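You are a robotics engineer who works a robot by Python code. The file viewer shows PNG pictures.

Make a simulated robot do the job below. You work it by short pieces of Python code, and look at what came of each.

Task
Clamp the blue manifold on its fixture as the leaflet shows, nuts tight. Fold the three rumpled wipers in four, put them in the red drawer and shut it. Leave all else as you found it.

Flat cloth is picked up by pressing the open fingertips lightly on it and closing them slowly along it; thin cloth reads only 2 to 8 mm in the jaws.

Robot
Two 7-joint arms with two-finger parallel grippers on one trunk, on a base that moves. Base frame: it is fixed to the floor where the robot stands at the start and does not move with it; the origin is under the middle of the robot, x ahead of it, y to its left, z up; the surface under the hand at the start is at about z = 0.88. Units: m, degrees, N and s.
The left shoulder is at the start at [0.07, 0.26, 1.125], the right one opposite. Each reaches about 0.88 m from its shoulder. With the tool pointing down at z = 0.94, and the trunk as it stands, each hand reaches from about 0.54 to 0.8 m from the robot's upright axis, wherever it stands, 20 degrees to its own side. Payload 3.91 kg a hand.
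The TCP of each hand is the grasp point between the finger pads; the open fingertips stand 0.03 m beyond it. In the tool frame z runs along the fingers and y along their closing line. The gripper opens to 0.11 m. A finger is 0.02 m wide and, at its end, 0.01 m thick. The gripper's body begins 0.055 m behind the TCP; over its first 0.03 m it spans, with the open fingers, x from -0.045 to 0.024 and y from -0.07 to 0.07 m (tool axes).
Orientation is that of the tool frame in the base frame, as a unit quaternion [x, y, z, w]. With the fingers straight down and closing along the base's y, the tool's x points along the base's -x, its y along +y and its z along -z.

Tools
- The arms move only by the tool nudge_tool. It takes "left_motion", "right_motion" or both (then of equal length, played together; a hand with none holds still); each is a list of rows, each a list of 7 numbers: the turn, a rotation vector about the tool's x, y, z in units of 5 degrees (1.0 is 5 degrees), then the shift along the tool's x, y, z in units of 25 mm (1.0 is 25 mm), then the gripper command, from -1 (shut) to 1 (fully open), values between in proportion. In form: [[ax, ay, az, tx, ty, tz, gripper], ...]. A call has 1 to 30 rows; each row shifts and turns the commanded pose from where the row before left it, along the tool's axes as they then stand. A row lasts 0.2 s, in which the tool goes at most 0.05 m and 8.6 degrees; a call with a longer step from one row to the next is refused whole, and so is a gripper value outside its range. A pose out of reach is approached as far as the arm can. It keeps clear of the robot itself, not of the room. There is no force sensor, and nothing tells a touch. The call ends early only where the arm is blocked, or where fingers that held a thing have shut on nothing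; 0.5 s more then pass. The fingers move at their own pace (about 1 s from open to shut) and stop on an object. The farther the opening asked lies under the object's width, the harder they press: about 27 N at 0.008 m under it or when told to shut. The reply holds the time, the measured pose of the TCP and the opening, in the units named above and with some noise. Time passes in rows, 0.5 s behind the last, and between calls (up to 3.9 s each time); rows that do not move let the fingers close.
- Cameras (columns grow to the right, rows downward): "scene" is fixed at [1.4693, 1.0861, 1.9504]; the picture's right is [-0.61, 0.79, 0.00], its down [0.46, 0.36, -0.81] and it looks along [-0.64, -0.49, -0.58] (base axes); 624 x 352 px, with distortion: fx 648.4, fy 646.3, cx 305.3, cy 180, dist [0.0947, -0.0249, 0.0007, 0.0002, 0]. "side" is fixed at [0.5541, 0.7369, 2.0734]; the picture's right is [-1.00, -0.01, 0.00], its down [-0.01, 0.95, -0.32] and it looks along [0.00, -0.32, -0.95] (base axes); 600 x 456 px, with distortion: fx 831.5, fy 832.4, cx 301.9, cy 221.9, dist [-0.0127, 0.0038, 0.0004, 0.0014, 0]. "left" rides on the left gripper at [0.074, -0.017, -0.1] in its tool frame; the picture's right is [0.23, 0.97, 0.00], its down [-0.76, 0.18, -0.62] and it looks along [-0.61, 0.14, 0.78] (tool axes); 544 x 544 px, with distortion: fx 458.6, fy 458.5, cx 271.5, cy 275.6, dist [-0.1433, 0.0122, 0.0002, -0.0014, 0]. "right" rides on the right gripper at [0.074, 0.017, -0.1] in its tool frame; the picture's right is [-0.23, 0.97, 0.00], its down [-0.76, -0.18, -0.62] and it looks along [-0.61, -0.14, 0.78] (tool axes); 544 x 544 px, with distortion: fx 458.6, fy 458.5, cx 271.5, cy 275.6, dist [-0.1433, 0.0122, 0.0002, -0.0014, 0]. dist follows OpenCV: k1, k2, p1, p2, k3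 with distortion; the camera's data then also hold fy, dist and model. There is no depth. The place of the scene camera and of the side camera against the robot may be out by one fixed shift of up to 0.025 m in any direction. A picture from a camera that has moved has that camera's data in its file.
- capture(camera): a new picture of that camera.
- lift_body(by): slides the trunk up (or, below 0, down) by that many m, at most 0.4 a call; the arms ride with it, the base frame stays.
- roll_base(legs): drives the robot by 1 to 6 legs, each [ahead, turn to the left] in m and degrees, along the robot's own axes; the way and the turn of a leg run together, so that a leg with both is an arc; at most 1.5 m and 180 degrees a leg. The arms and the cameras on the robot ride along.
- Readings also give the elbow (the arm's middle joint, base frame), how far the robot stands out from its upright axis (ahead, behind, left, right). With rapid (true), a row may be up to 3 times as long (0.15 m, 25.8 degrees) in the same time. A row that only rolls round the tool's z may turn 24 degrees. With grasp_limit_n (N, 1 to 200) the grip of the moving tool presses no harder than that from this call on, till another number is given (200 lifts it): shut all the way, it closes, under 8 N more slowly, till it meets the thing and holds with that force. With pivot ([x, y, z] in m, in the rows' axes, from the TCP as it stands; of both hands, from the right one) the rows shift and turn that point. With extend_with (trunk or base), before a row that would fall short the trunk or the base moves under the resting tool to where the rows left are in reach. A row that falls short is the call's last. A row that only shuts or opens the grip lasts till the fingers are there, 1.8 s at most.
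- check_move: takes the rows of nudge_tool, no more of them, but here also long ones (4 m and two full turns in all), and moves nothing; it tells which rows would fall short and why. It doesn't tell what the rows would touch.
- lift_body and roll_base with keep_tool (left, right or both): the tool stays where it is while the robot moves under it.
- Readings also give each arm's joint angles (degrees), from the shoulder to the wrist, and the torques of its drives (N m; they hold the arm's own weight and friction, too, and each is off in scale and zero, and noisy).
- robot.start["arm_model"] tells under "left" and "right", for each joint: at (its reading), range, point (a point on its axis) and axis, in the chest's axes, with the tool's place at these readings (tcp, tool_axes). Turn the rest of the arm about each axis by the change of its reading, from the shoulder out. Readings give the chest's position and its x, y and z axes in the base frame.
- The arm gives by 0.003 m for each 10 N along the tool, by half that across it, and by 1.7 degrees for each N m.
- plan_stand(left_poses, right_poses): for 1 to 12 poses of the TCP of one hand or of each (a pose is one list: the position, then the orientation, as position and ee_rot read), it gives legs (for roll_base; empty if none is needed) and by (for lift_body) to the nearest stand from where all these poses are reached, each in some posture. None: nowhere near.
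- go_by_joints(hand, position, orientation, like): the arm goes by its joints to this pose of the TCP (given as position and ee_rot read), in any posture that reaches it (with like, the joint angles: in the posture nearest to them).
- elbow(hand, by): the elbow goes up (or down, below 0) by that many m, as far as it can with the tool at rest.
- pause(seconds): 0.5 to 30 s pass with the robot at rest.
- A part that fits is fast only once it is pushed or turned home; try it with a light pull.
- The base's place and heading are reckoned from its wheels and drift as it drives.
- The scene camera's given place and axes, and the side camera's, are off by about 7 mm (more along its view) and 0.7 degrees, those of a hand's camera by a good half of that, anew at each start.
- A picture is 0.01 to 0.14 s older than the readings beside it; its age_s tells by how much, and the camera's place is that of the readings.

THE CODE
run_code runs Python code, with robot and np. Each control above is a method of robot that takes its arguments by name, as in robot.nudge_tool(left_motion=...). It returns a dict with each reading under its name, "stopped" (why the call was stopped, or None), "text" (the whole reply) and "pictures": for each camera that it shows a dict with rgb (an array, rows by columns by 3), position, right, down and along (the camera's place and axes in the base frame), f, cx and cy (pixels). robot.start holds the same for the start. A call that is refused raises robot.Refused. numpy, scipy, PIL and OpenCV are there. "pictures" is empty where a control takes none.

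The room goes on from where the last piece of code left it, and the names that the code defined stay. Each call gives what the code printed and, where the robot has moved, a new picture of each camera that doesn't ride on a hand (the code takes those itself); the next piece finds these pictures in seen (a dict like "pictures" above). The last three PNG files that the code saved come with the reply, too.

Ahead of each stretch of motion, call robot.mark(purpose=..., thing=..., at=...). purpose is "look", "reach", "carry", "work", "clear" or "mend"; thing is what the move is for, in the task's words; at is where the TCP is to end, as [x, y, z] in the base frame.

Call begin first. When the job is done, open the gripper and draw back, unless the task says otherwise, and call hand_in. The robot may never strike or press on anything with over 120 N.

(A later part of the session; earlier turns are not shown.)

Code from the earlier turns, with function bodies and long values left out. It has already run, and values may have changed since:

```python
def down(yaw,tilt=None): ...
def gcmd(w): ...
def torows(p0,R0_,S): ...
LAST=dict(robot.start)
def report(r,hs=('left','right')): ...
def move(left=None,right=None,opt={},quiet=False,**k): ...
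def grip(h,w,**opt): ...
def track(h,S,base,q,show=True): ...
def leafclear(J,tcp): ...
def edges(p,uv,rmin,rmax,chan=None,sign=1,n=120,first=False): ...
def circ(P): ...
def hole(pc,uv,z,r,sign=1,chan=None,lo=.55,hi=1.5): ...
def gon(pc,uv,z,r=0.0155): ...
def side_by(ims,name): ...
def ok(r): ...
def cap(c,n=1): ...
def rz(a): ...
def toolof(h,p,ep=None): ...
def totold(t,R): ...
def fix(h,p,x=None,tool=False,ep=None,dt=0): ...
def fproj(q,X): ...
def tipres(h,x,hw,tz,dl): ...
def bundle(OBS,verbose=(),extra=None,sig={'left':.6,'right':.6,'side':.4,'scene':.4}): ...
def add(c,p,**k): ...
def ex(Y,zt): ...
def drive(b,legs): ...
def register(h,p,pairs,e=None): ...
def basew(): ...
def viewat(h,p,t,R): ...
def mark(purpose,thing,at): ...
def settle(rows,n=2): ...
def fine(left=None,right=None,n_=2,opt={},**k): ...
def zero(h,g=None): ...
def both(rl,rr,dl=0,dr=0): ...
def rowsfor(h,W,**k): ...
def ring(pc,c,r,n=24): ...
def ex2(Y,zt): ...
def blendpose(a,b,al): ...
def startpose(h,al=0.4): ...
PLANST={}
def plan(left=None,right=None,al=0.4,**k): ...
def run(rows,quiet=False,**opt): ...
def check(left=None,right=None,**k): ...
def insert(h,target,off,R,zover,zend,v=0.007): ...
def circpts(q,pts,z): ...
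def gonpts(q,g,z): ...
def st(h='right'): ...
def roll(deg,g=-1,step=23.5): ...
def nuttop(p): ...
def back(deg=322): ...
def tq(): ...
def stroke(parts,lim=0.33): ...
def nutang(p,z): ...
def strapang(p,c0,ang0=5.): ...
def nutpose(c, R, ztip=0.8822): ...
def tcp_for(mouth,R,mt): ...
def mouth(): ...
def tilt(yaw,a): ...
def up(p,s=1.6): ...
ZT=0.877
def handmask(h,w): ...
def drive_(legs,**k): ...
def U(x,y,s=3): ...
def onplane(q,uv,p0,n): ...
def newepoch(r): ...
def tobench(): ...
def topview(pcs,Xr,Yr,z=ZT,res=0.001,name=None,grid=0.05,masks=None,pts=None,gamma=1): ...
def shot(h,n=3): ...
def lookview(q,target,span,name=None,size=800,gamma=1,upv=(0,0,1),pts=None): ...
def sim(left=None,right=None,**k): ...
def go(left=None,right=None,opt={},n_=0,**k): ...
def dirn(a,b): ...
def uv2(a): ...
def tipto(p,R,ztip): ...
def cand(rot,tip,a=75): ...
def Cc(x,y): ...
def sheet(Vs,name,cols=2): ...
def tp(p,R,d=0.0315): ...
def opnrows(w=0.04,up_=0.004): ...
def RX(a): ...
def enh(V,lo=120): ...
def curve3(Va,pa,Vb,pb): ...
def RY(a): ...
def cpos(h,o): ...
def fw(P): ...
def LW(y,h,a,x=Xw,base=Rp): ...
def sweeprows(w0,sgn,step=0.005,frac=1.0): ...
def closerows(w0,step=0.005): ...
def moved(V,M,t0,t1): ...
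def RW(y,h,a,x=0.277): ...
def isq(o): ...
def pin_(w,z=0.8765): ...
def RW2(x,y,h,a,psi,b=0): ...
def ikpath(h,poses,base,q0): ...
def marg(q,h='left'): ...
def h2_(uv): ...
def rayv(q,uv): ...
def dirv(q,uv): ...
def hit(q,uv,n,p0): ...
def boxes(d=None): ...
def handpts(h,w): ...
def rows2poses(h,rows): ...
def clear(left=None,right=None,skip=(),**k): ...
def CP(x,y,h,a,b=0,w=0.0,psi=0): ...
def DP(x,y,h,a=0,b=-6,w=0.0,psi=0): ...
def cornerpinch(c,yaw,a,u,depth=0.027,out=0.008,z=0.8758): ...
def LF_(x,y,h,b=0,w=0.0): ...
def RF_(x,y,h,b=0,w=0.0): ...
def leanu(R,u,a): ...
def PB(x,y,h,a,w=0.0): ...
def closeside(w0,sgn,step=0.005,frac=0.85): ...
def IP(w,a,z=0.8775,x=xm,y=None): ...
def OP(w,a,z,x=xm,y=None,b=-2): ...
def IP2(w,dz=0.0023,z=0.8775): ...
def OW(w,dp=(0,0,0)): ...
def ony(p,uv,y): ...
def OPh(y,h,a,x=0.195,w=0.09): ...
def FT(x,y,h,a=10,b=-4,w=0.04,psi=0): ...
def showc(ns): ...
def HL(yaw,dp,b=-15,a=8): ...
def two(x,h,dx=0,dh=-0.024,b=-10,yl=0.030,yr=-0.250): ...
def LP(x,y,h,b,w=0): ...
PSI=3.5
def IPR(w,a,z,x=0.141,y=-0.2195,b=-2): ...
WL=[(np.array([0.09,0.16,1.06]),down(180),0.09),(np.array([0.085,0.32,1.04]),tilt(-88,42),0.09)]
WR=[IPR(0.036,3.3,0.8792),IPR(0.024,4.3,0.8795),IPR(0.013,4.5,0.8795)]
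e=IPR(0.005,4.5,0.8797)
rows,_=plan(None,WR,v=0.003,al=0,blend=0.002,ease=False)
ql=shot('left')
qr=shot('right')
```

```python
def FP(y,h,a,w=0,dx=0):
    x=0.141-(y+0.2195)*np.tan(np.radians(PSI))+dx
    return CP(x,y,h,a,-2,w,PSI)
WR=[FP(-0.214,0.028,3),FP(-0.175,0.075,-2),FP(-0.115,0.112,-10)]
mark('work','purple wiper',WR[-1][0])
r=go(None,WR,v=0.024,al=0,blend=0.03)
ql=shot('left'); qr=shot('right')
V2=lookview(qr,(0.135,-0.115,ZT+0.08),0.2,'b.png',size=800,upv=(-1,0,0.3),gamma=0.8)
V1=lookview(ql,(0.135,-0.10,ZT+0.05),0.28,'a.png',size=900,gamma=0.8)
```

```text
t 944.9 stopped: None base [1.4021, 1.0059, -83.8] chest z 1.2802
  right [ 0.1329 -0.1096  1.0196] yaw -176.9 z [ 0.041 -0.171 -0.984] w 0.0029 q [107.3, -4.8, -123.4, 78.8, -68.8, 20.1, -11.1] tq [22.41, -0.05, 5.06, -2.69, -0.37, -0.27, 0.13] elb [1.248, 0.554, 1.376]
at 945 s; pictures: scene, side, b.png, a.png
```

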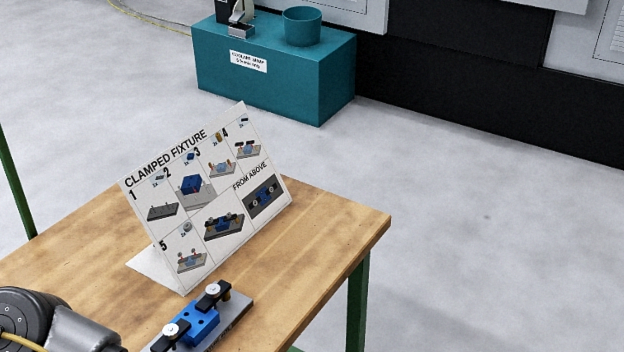

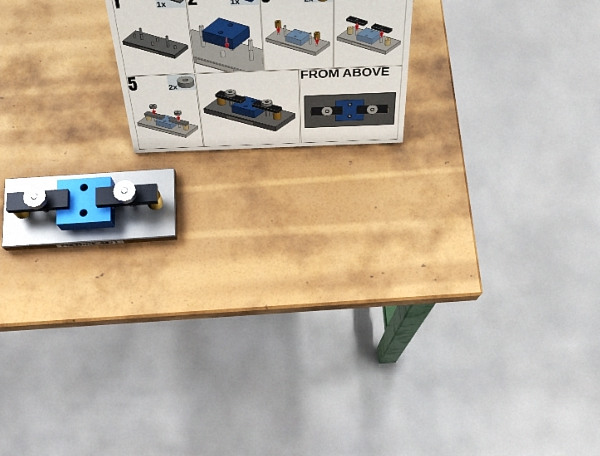

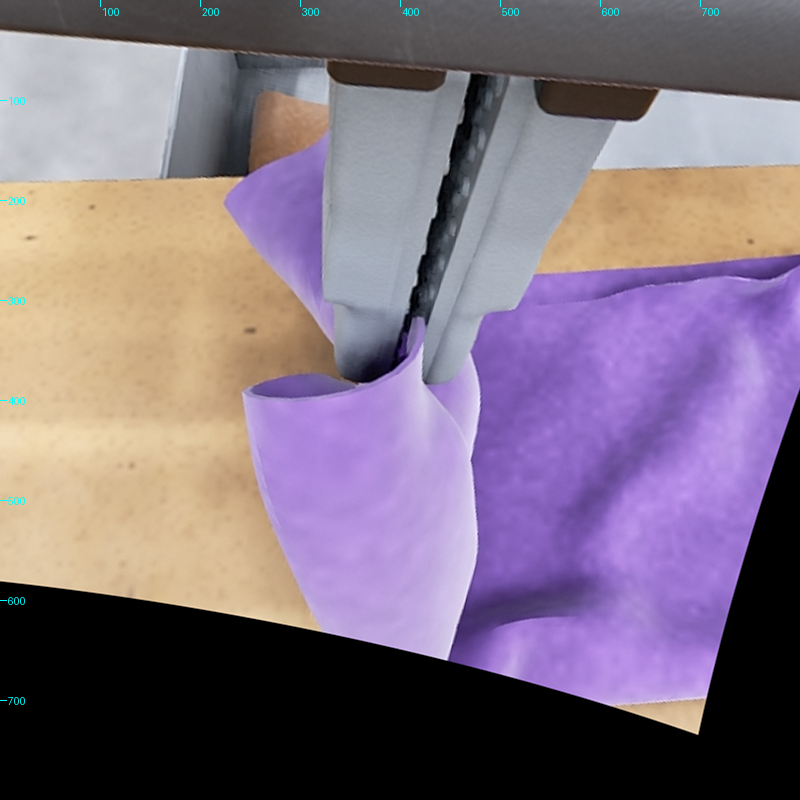

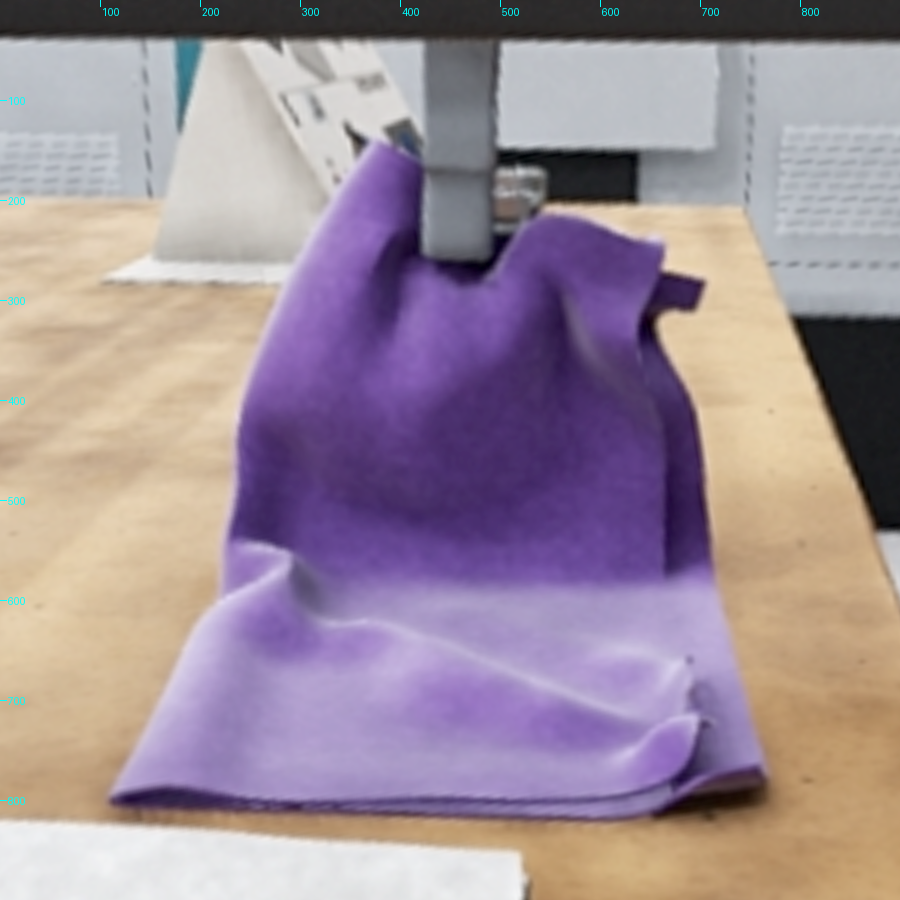

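```python
def FP(y,h,a,w=0,dx=0,b=-2):
    x=0.141-(y+0.2195)*np.tan(np.radians(PSI))+dx
    return CP(x,y,h,a,b,w,PSI)
for a,b in [(-20,-4),(-25,-6),(-30,-10)]:
    WR=[FP(-0.07,0.105,-14),FP(-0.02,0.062,a+4,b=b+1),FP(0.016,0.022,a,b=b),FP(0.022,0.045,a,0.03,b=b)]
    print(a,b);clear(None,WR,v=0.02,blend=0.02)
```

```text
-20 -4
right 11 rows; wrist 0.549..0.642 {'bench': (0.025, 'finger', 8)} end [0.124 0.033 0.952]
   right hand would fall short: row 7, 8, 9, 10 (row 7: joint 2, 5 at its end (1 is at the shoulder); short by 0.02 m and 1.0 degrees; no clear posture reaches the last pose from here; it does with the tool turned by [2.0, -15.0, 1.0] degrees about the base axes; with extend_with the robot looks for a place from which the rows are 
-25 -6
right 11 rows; wrist 0.549..0.651 {'bench': (0.024, 'finger', 8)} end [0.123 0.035 0.95 ]
   right hand would fall short: row 6, 7, 8, 9, 10 (row 6: joint 2, 5 at its end (1 is at the shoulder); short by 0.017 m and 2.0 degrees; no clear posture reaches the last pose from here; it does with the tool turned by [4.0, -30.0, 2.0] degrees about the base axes; with extend_with the robot looks for a place from which the rows 
-30 -10
right 12 rows; wrist 0.548..0.657 {'bench': (0.022, 'finger', 9)} end [0.121 0.038 0.949]
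   right hand would fall short: row 6, 7, 8, 9, 10 (row 6: joint 2, 5 at its end (1 is at the shoulder); short by 0.015 m and 3.0 degrees; no clear posture reaches the last pose from here; it does with the tool turned by [4.0, -29.0, 4.0] degrees about the base axes; with extend_with the robot looks for a place from which the rows
at 945 s; pictures: scene, side
```

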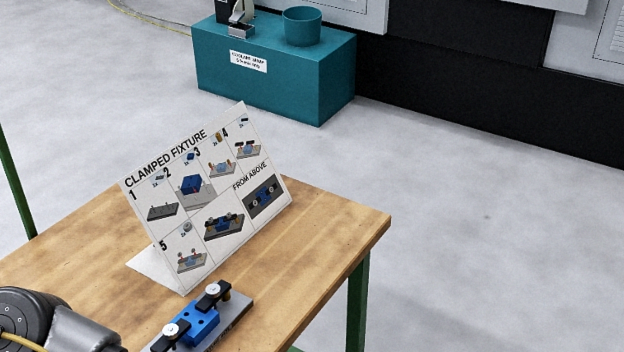

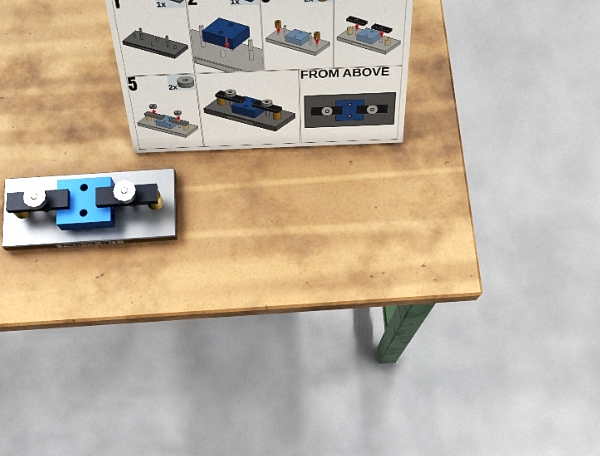

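```python
for a,b in [(-12,-2),(-8,-2),(-4,-2),(-12,-8),(-14,4)]:
    WR=[FP(-0.07,0.105,-10),FP(-0.02,0.062,a,b=b),FP(0.016,0.022,a,b=b),FP(0.024,0.045,a,0.03,b=b)]
    print(a,b);clear(None,WR,v=0.02,blend=0.02)
```

```text
-12 -2
right 11 rows; wrist 0.547..0.628 {'bench': (0.026, 'finger', 8)} end [0.125 0.031 0.953]
   right hand would fall short: row 8, 9, 10 (row 8: joint 2, 5 at its end (1 is at the shoulder); short by 0.011 m and 0.0 degrees; no clear posture reaches the last pose from here; it does with the base 0.1 m ahead and 0.0 to the left; it does with the tool turned by [2.0, -15.0, 0.0] degrees about the base axes; with extend_with
-8 -2
right 11 rows; wrist 0.547..0.618 {'bench': (0.027, 'finger', 8)} end [0.125 0.028 0.953]
   right hand would fall short: row 9, 10 (row 9: joint 2, 5 at its end (1 is at the shoulder); short by 0.004 m and 0.0 degrees; no clear posture reaches the last pose from here; it does with the base 0.1 m ahead and 0.0 to the left; it does with the tool turned by [2.0, -15.0, 0.0] degrees about the base axes; with extend_with th
-4 -2
right 11 rows; wrist 0.547..0.608 {'bench': (0.028, 'finger', 8)} end [0.125 0.026 0.953]
   every row is in reach
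-12 -8
right 11 rows; wrist 0.547..0.611 {'bench': (0.025, 'finger', 8)} end [0.122 0.031 0.953]
   right hand would fall short: row 9, 10 (row 9: joint 2, 5 at its end (1 is at the shoulder); short by 0.012 m and 0.0 degrees; no clear posture reaches the last pose from here; it does with the base 0.1 m ahead and 0.0 to the left; it does with the tool turned by [2.0, -15.0, 2.0] degrees about the base axes; with extend_with th
-14 4
right 11 rows; wrist 0.547..0.650 {'bench': (0.026, 'finger', 8)} end [0.128 0.032 0.952]
   right hand would fall short: row 6, 7, 8, 9, 10 (row 6: joint 2, 5 at its end (1 is at the shoulder); short by 0.007 m and 1.0 degrees; no clear posture reaches the last pose from here; it does with the base 0.2 m ahead and 0.0 to the left; it does with the tool turned by [2.0, -15.0, -1.0] degrees about the base axes; with exte
at 945 s; pictures: scene, side
```

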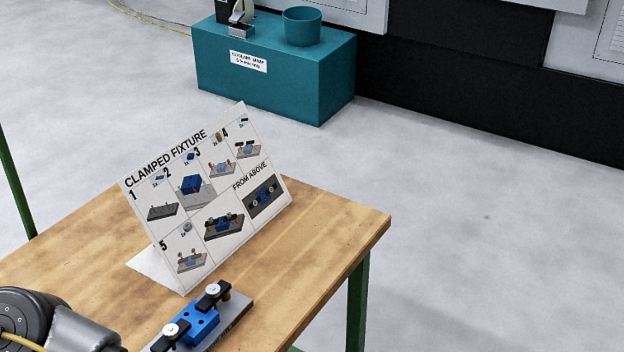

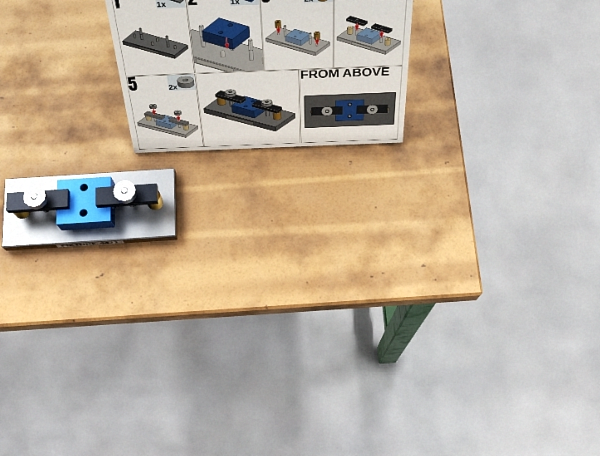

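```python
for sh in (0.09,0.12,0.15):
    WR=[FP(-0.20,0.085,0),FP(-0.20-sh,0.06,6),FP(-0.16-sh,0.09,0),FP(-0.11-sh,0.115,-12),FP(-0.035-sh,0.075,-32),FP(0.016-sh,0.024,-44),FP(0.045-sh,0.055,-44,0.025)]
    print(sh);clear(None,WR,v=0.03,blend=0.02)
```

```text
0.09
right 19 rows; wrist 0.505..0.668 {'bench': (0.025, 'finger', 16)} end [ 0.13  -0.023  0.955]
   right hand would fall short: row 15, 16, 17, 18 (row 15: joint 2, 5 at its end (1 is at the shoulder); short by 0.029 m and 5.0 degrees; no clear posture reaches the last pose from here; it does with the tool turned by [4.0, -30.0, 0.0] degrees about the base axes; with extend_with the robot looks for a place from which the rows
0.12
right 20 rows; wrist 0.504..0.651 {'bench': (0.025, 'finger', 17)} end [ 0.131 -0.053  0.955]
   right hand would fall short: row 16, 17, 18, 19 (row 16: joint 2, 5 at its end (1 is at the shoulder); short by 0.012 m and 2.0 degrees; no clear posture reaches the last pose from here; it does with the tool turned by [4.0, -30.0, 0.0] degrees about the base axes; with extend_with the robot looks for a place from which the rows
0.15
right 21 rows; wrist 0.504..0.635 {'bench': (0.025, 'finger', 18)} end [ 0.133 -0.083  0.955]
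   right hand would fall short: row 18, 19, 20 (row 18: joint 2, 5 at its end (1 is at the shoulder); short by 0.023 m and 4.0 degrees; no clear posture reaches the last pose from here; it does with the tool turned by [4.0, -30.0, 0.0] degrees about the base axes; with extend_with the robot looks for a place from which the rows are
at 945 s; pictures: scene, side
```

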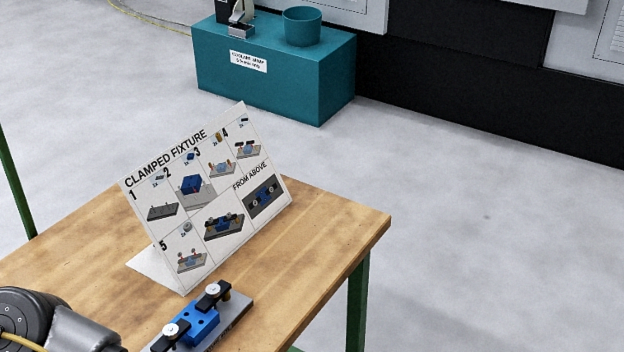

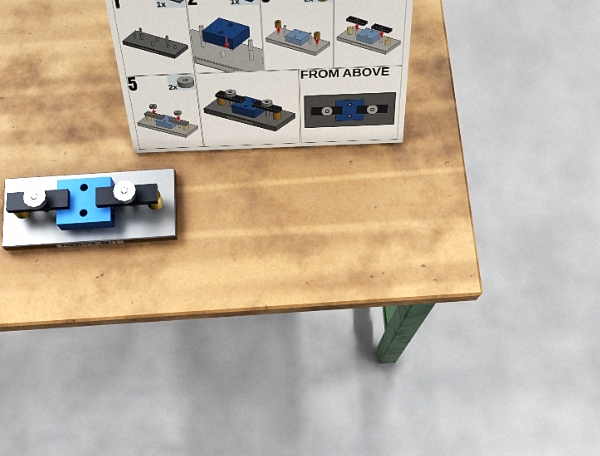

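```python
def feas(h,W,**k):
    rows,_=plan(W if h=='left' else None,W if h=='right' else None,**k);PLANST.clear()
    r=robot.check_move(**{h+'_motion':rows[h][:30]});return ok(r)
for sh in (0.06,0.09,0.12,0.15,0.18):
    out=[]
    for a in (-20,-26,-32,-38,-44):
        WR=[FP(-0.20-sh,0.06,6),FP(-0.11-sh,0.115,-10),FP(-0.035-sh,0.075,a*0.75),FP(0.016-sh,0.024,a),FP(0.032-sh,0.045,a,0.025)]
        out.append((a,feas('right',WR,v=0.035,blend=0.02)))
    print(sh,out)
```

```text
0.06 [(-20, False), (-26, False), (-32, False), (-38, False), (-44, False)]
0.09 [(-20, True), (-26, False), (-32, False), (-38, False), (-44, False)]
0.12 [(-20, True), (-26, False), (-32, False), (-38, False), (-44, False)]
0.15 [(-20, True), (-26, True), (-32, False), (-38, False), (-44, False)]
0.18 [(-20, True), (-26, True), (-32, True), (-38, False), (-44, False)]
at 945 s; pictures: scene, side
```

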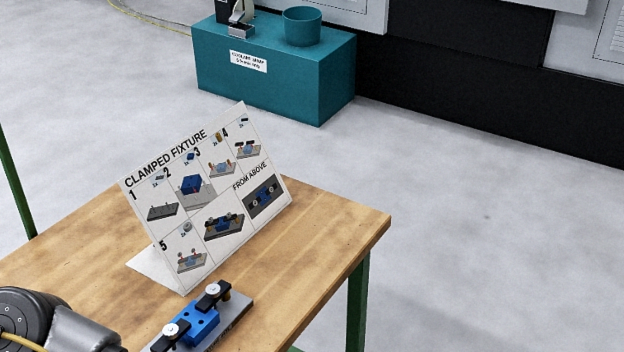

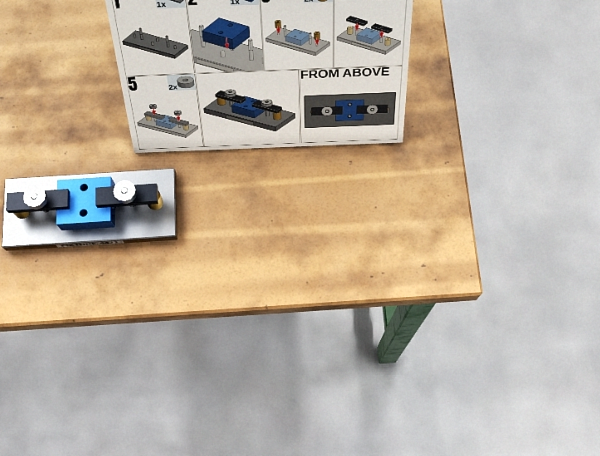

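```python
def trk(h,W,dz=0,dth=0,dx=0,**k):
    rows,S=plan(W if h=='left' else None,W if h=='right' else None,**k);PLANST.clear()
    b=basew();b2=(b[0]+dx,b[1],b[2]+dth,b[3]+dz)
    o=track(h,S[h],b2,LAST[h+'_joint angles'],show=False);return round(max(a[1] for a in o[2:]),2),o[-1][0].round()
for dz,dth in [(0,0),(-0.1,0),(-0.2,0),(0.1,0),(0,10),(0,20),(-0.1,15),(0.1,15)]:
    print(dz,dth,[(a,)+trk('right',[FP(-0.11,0.115,-10),FP(-0.035,0.075,a*0.75),FP(0.016,0.024,a),FP(0.032,0.045,a,0.025)],dz,dth,v=0.02) for a in (-25,-40)])
```

```text
0 0 [(-25, np.float64(7.65), array([  92.,  -23., -115.,   54.,  -84.,    7.,  -17.])), (-40, np.float64(13.56), array([  94.,  -23., -121.,   60.,  -84.,   10.,  -12.]))]
-0.1 0 [(-25, np.float64(7.41), array([ 106.,  -23., -116.,   61.,  -84.,   21.,  -14.])), (-40, np.float64(13.26), array([ 108.,  -23., -121.,   68.,  -84.,   22.,  -11.]))]
-0.2 0 [(-25, np.float64(7.75), array([ 119.,  -23., -118.,   63.,  -84.,   34.,  -16.])), (-40, np.float64(13.41), array([ 122.,  -23., -121.,   71.,  -84.,   33.,  -13.]))]
0.1 0 [(-25, np.float64(8.35), array([  74.,  -23., -105.,   39.,  -84.,  -15.,  -28.])), (-40, np.float64(14.17), array([  78.,  -23., -117.,   47.,  -84.,   -8.,  -21.]))]
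0 10 [(-25, np.float64(2.55), array([  93.,  -23., -128.,   48.,  -84.,   21.,  -15.])), (-40, np.float64(8.43), array([  95.,  -23., -133.,   57.,  -84.,   22.,   -9.]))]
0 20 [(-25, np.float64(0.0), array([  97.,  -15., -136.,   61.,  -77.,   29.,   -2.])), (-40, np.float64(3.21), array([  94.,  -23., -147.,   52.,  -84.,   36.,   -9.]))]
-0.1 15 [(-25, np.float64(0.0), array([ 108.,  -22., -137.,   56.,  -83.,   41.,  -12.])), (-40, np.float64(5.57), array([ 109.,  -23., -140.,   63.,  -84.,   39.,   -9.]))]
0.1 15 [(-25, np.float64(1.42), array([  78.,  -23., -133.,   32.,  -82.,   17.,  -20.])), (-40, np.float64(6.94), array([  80.,  -23., -138.,   41.,  -84.,   17.,  -13.]))]
at 945 s; pictures: none, as the robot has not moved
```

```python
WR=[FP(-0.075,0.108,-10),FP(-0.025,0.068,-10),FP(0.014,0.026,-7)]
mark('work','purple wiper',WR[-1][0])
r=go(None,WR,v=0.02,blend=0.025)
ql=shot('left'); qr=shot('right')
V2=lookview(qr,(0.13,0.01,ZT+0.02),0.2,'b.png',size=800,upv=(-1,0,0.3),gamma=0.8)
V1=lookview(ql,(0.125,0.0,ZT+0.02),0.22,'a.png',size=900,gamma=0.8)
topview([qr,ql],(0.0,0.26),(-0.16,0.12),z=ZT+0.003,res=0.0004,name='c.png',grid=0.025,gamma=0.8)
```

```text
t 948.1 stopped: None base [1.4021, 1.0059, -83.8] chest z 1.2809
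  right [0.1246 0.0174 0.9347] yaw -177.0 z [ 0.038 -0.12  -0.992] w 0.0029 q [85.8, -23.2, -108.1, 38.9, -81.8, 5.4, -29.1] tq [22.21, -3.63, 3.66, -0.85, -0.04, -0.07, 0.15] elb [1.362, 0.596, 1.247]
at 948 s; pictures: scene, side, b.png, a.png, c.png
```

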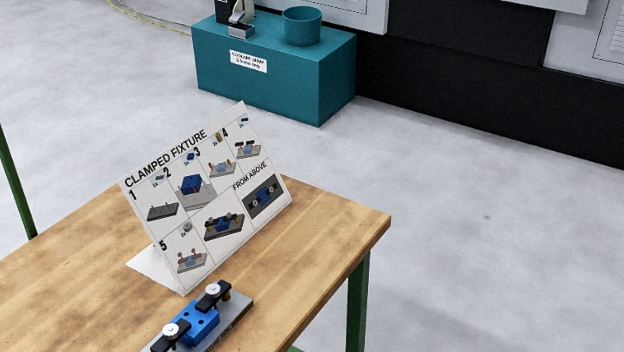

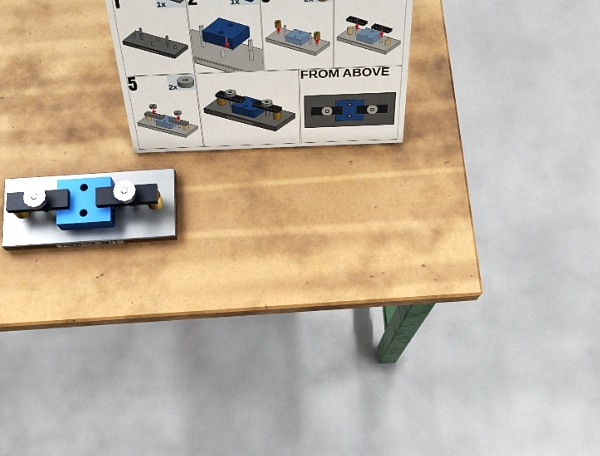

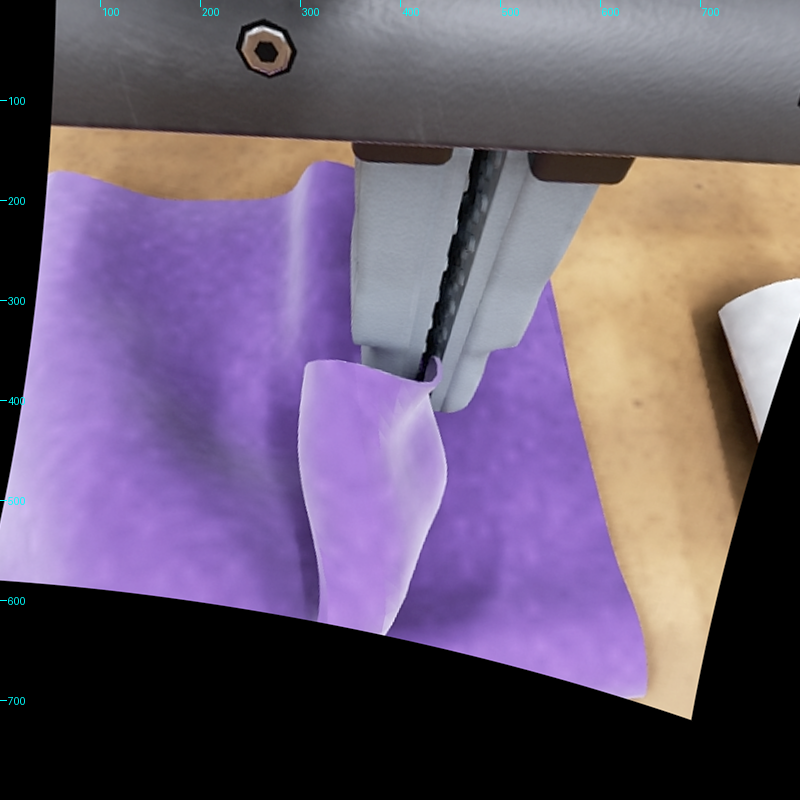

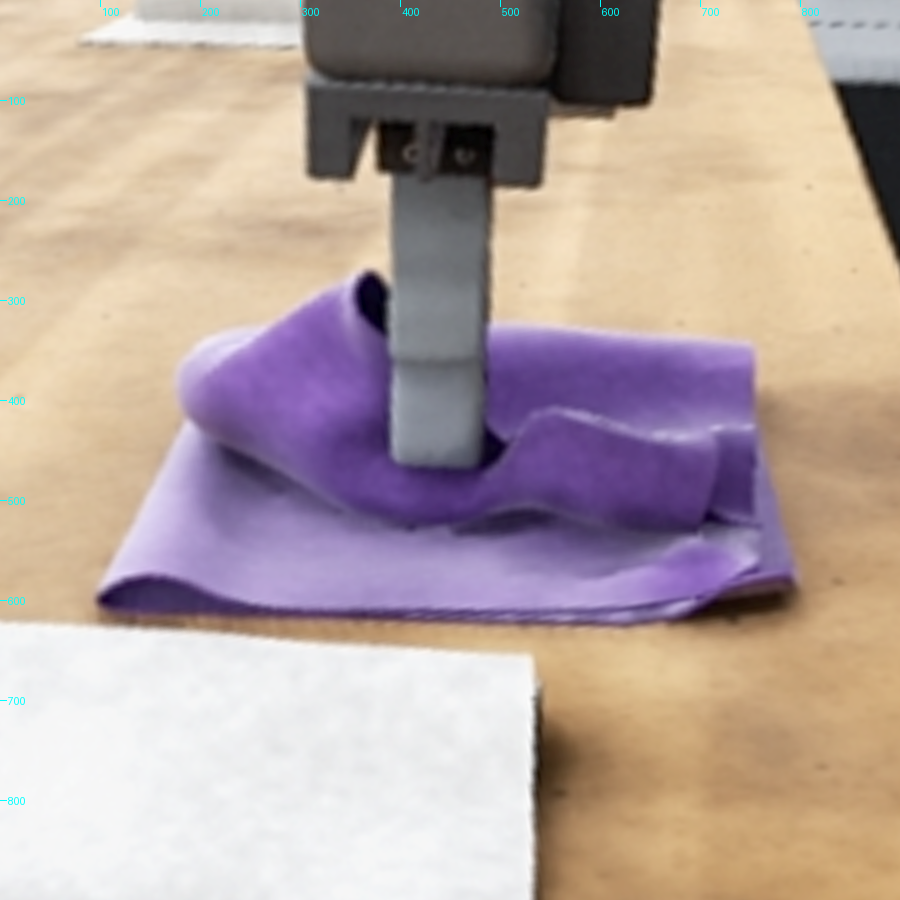

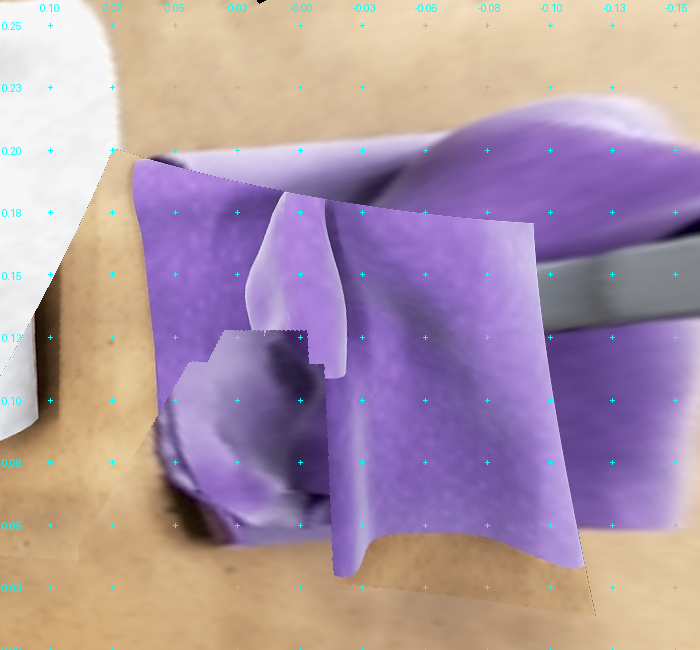

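```python
WR=[FP(0.043,0.028,3,0.056)]
clear(None,WR,n=5)
mark('clear','purple wiper',WR[-1][0])
r=go(None,WR,n=5,n_=1,al=0)
ql=shot('left'); qr=shot('right')
V2=lookview(qr,(0.13,0.01,ZT+0.02),0.2,'b.png',size=800,upv=(-1,0,0.3),gamma=0.8)
V1=lookview(ql,(0.125,0.0,ZT+0.02),0.22,'a.png',size=900,gamma=0.8)
```

```text
right 5 rows; wrist 0.607..0.613 {'bench': (0.025, 'finger', 0)} end [0.124 0.041 0.936]
   every row is in reach
t 949.4 stopped: None base [1.4021, 1.0059, -83.8] chest z 1.2793
  right [0.1231 0.0414 0.9373] yaw -176.8 z [ 0.037  0.051 -0.998] w 0.0557 q [88.1, -17.6, -108.4, 51.5, -71.3, 8.6, -21.3] tq [21.89, -2.39, 5.37, -1.17, 0.24, -0.03, 0.05] elb [1.331, 0.575, 1.258]
at 949 s; pictures: scene, side, b.png, a.png
```

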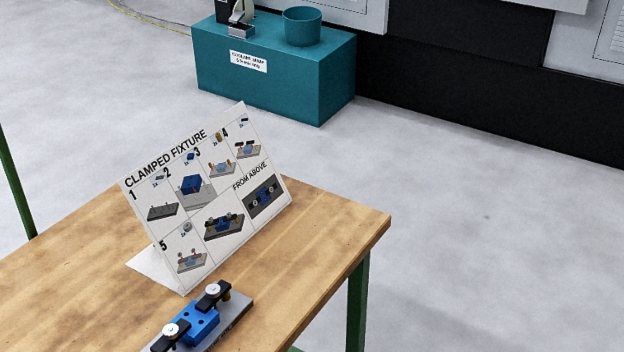

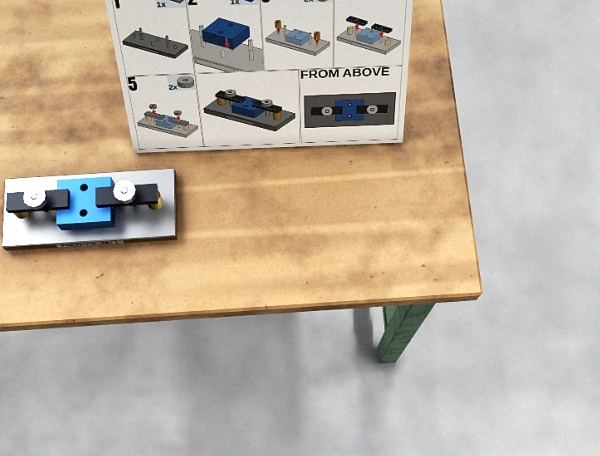

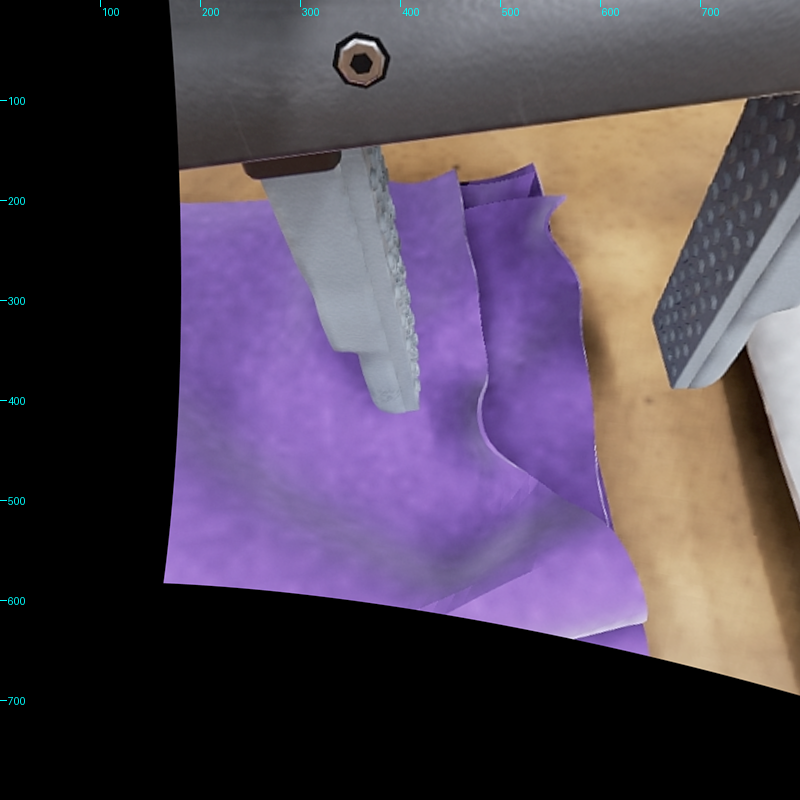

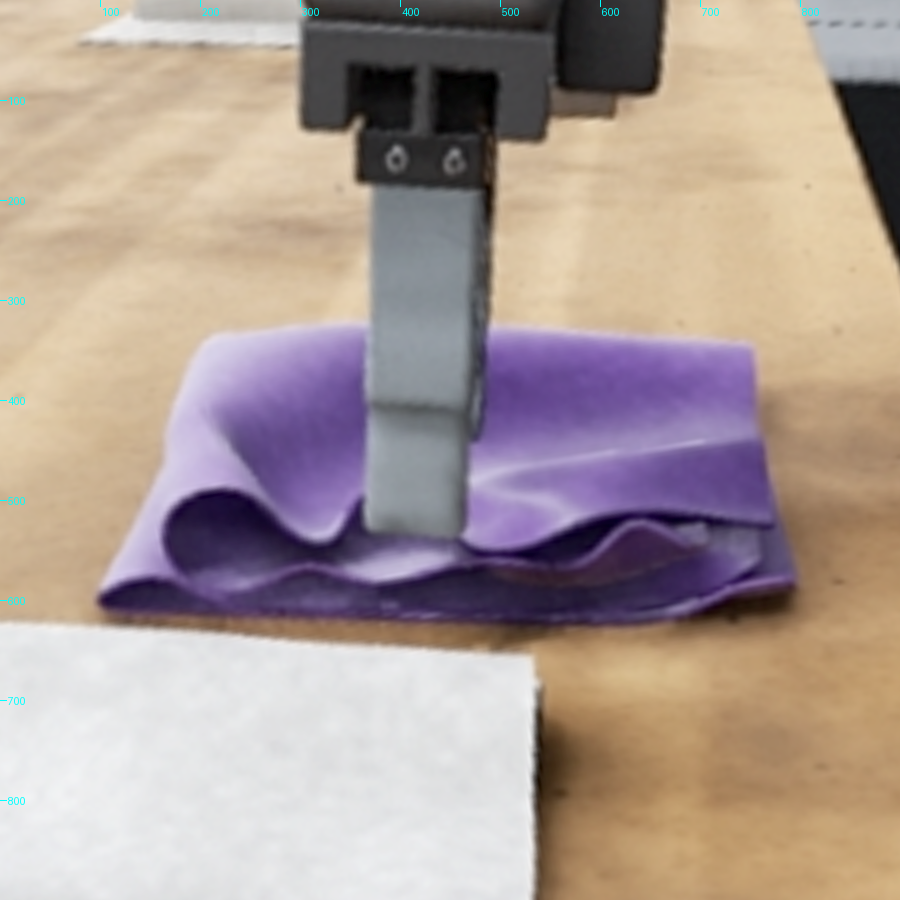

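```python
WR=[FP(0.035,0.06,4,0.07),CP(0.165,-0.02,0.125,8,-2,0.105)]
mark('clear','purple wiper',WR[-1][0])
r=go(None,WR,v=0.03,al=0)
ql=shot('left'); qr=shot('right'); qr_p1=qr; ql_p1=ql
V2=lookview(qr,(0.125,-0.02,ZT+0.01),0.25,'b.png',size=1000,upv=(-1,0,0.3),gamma=0.8)
V1=lookview(ql,(0.125,0.02,ZT+0.01),0.2,'a.png',size=1000,gamma=0.7)
topview([qr],(0.0,0.26),(-0.16,0.12),z=ZT+0.008,res=0.0003,name='c.png',grid=0.025,gamma=0.8)
```

```text
t 951.1 stopped: None base [1.4021, 1.0059, -83.7] chest z 1.2804
  right [ 0.1635 -0.0242  1.0337] yaw 179.6 z [ 0.032  0.135 -0.99 ] w 0.1047 q [98.8, -4.5, -105.7, 63.3, -71.0, 16.2, -18.9] tq [24.06, -1.23, 6.1, -1.93, 0.28, 0.05, 0.08] elb [1.251, 0.546, 1.329]
at 951 s; pictures: scene, side, b.png, a.png, c.png
```

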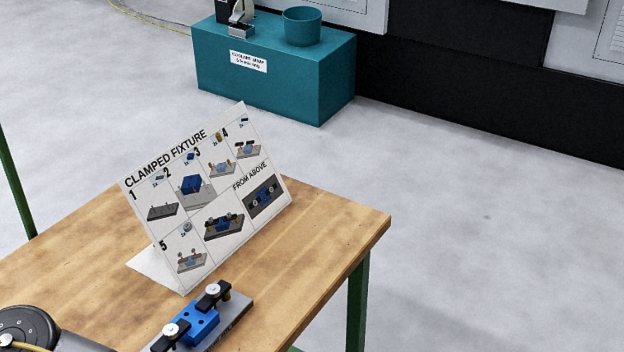

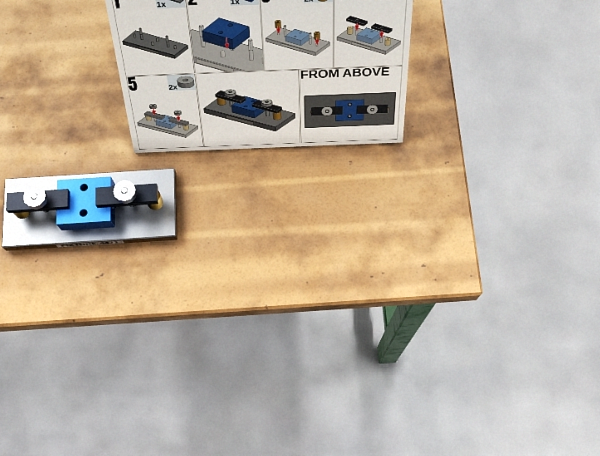

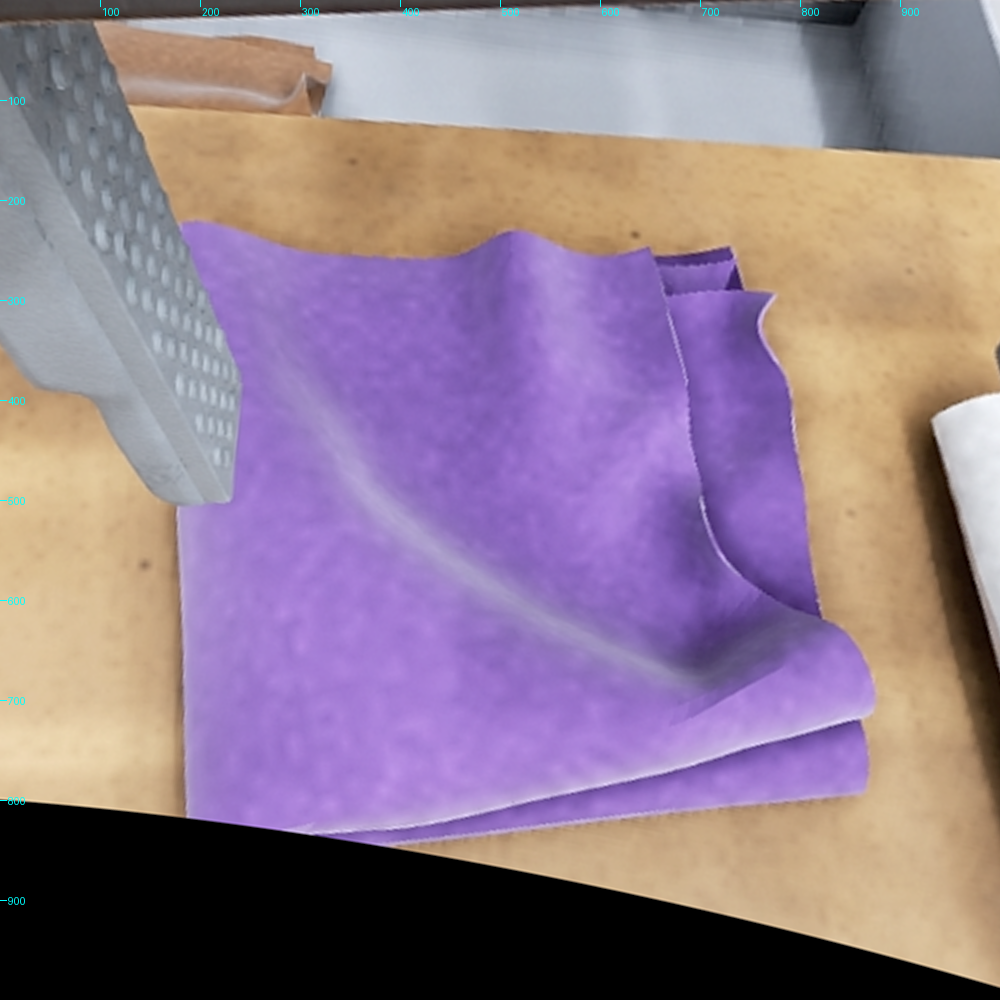

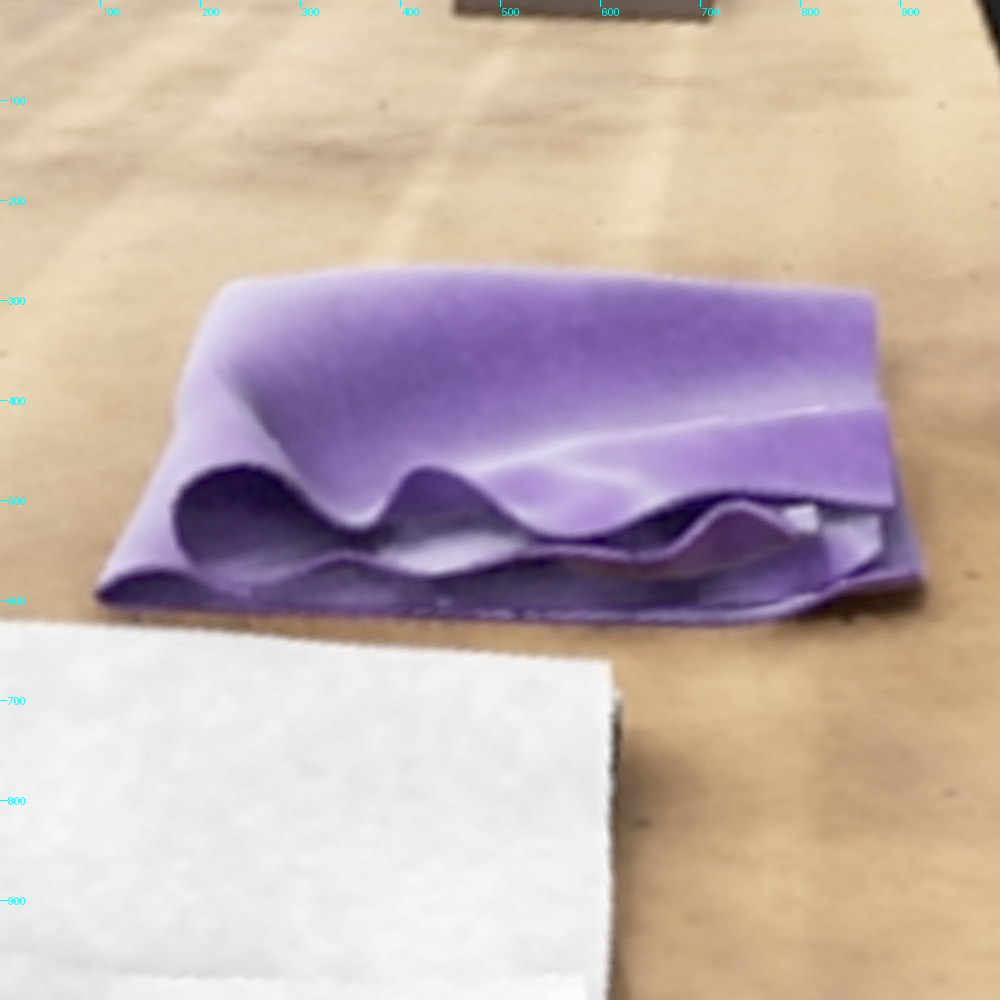

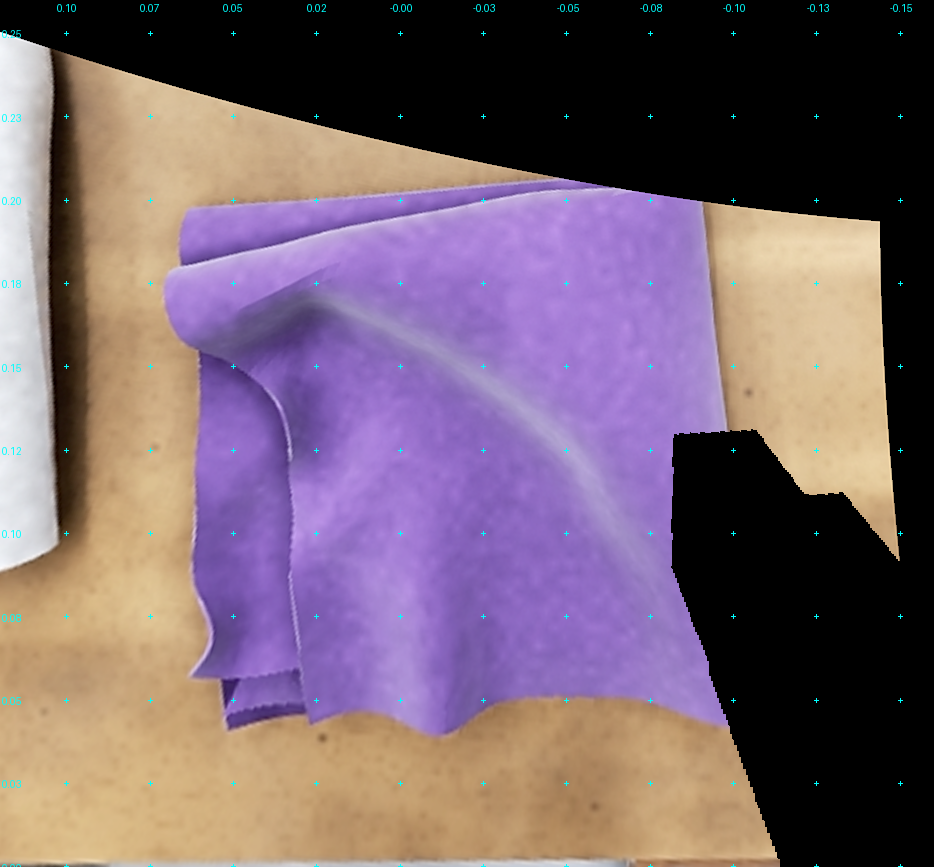

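```python
e4R=[(650,247),(665,295),(678,340),(687,385),(692,450),(700,500),(712,540),(735,575),(770,598),(820,616),(855,645),(874,700)]
print('layer4');E4=curve3(V1,[(892,503),(820,497),(740,492),(680,503),(600,533),(545,535),(490,497),(430,467),(390,497),(355,527),(300,490),(245,463),(175,510)],V2,e4R)
e3R=[(775,293),(760,320),(775,355),(790,395),(800,470),(808,550),(820,616)]
print('layer3');E3=curve3(V1,[(790,530),(740,503),(700,535),(650,562),(560,548),(500,560),(430,577)],V2,e3R)
print(np.round(E4[:,2]-ZT,3),np.round(E3[:,2]-ZT,3))
```

```text
layer4
(892, 503) [0.0483 0.0249 0.8925] 0.0004
(820, 497) [0.0619 0.0264 0.8938] 0.0001
(740, 492) [0.0771 0.0281 0.8948] 0.0001
(680, 503) [0.0885 0.0301 0.8926] 0.0
(600, 533) [0.1038 0.0321 0.8863] 0.0
(545, 535) [0.1144 0.0324 0.8854] 0.0001
(490, 497) [0.1256 0.0302 0.8918] 0.0
(430, 467) [0.1375 0.0296 0.8973] 0.0
(390, 497) [0.1444 0.0352 0.8929] 0.0001
(355, 527) [0.1498 0.0434 0.8898] 0.0001
(300, 490) [0.1586 0.0512 0.9001] 0.0
(245, 463) [0.1677 0.0559 0.907 ] 0.0
(175, 510) [0.1794 0.0626 0.8997] 0.0002
layer3
(790, 530) [0.0674 0.0561 0.8994] 0.0
(740, 503) [0.0766 0.0503 0.9018] 0.0
(700, 535) [0.0836 0.054  0.8965] 0.0
(650, 562) [0.0923 0.0582 0.8925] 0.0
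(560, 548) [0.109  0.0575 0.8939] 0.0001
(500, 560) [0.1199 0.0583 0.8912] 0.0001
(430, 577) [0.1329 0.0591 0.8874] 0.0001
[0.015 0.017 0.018 0.016 0.009 0.008 0.015 0.02  0.016 0.013 0.023 0.03  0.023] [0.022 0.025 0.02  0.015 0.017 0.014 0.01 ]
at 951 s; pictures: none, as the robot has not moved
```

```python
def SW(y,h,x=0.092,w=0.04,a=6):
    R=tilt(93,a); return (tp(np.array([x,y,ZT+h]),R),R,w)
WR=[(np.array([0.125,-0.06,0.99]),down(135),0.06),SW(-0.078,0.045),SW(-0.074,0.0125),SW(-0.045,0.0115)]
clear(None,WR,v=0.025,blend=0.01)
mark('work','purple wiper',WR[-1][0])
r=go(None,WR[:3],v=0.025,blend=0.015)
r=go(None,WR[3:],v=0.008)
st('right')
ql=shot('left'); qr=shot('right')
V2=lookview(qr,(0.11,0.0,ZT+0.01),0.22,'b.png',size=900,gamma=0.8)
V1=lookview(ql,(0.125,0.02,ZT+0.01),0.2,'a.png',size=900,gamma=0.7)
topview([qr],(0.0,0.26),(-0.16,0.12),z=ZT+0.012,res=0.0004,name='c.png',grid=0.025,gamma=0.8)
```

```text
right 16 rows; wrist 0.519..0.577 {'bench': (0.01, 'finger', 15)} end [ 0.092 -0.048  0.92 ]
   every row is in reach
t 954.6 stopped: None base [1.4021, 1.0059, -83.8] chest z 1.2807
  right [ 0.0914 -0.0778  0.9209] yaw 92.8 z [-0.009  0.103 -0.995] w 0.0397 q [87.5, 5.7, -106.8, 84.0, -67.0, 1.0, 76.4] tq [22.95, -1.93, 7.12, 0.32, 0.29, -0.13, 0.1] elb [1.185, 0.531, 1.256]
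t 956.3 stopped: None base [1.4021, 1.0059, -83.8] chest z 1.2807
  right [ 0.0926 -0.0478  0.9195] yaw 92.9 z [-0.01   0.103 -0.995] w 0.0397 q [87.0, 1.2, -106.5, 79.3, -67.4, 1.8, 76.4] tq [21.91, -2.74, 7.0, 0.17, 0.32, -0.14, 0.17] elb [1.214, 0.535, 1.252]
  meas z 0.9195 cmd z 0.9198  xy err [0.0004 0.0005]  yaw lag -0.1
at 956 s; pictures: scene, side, b.png, a.png, c.png
```

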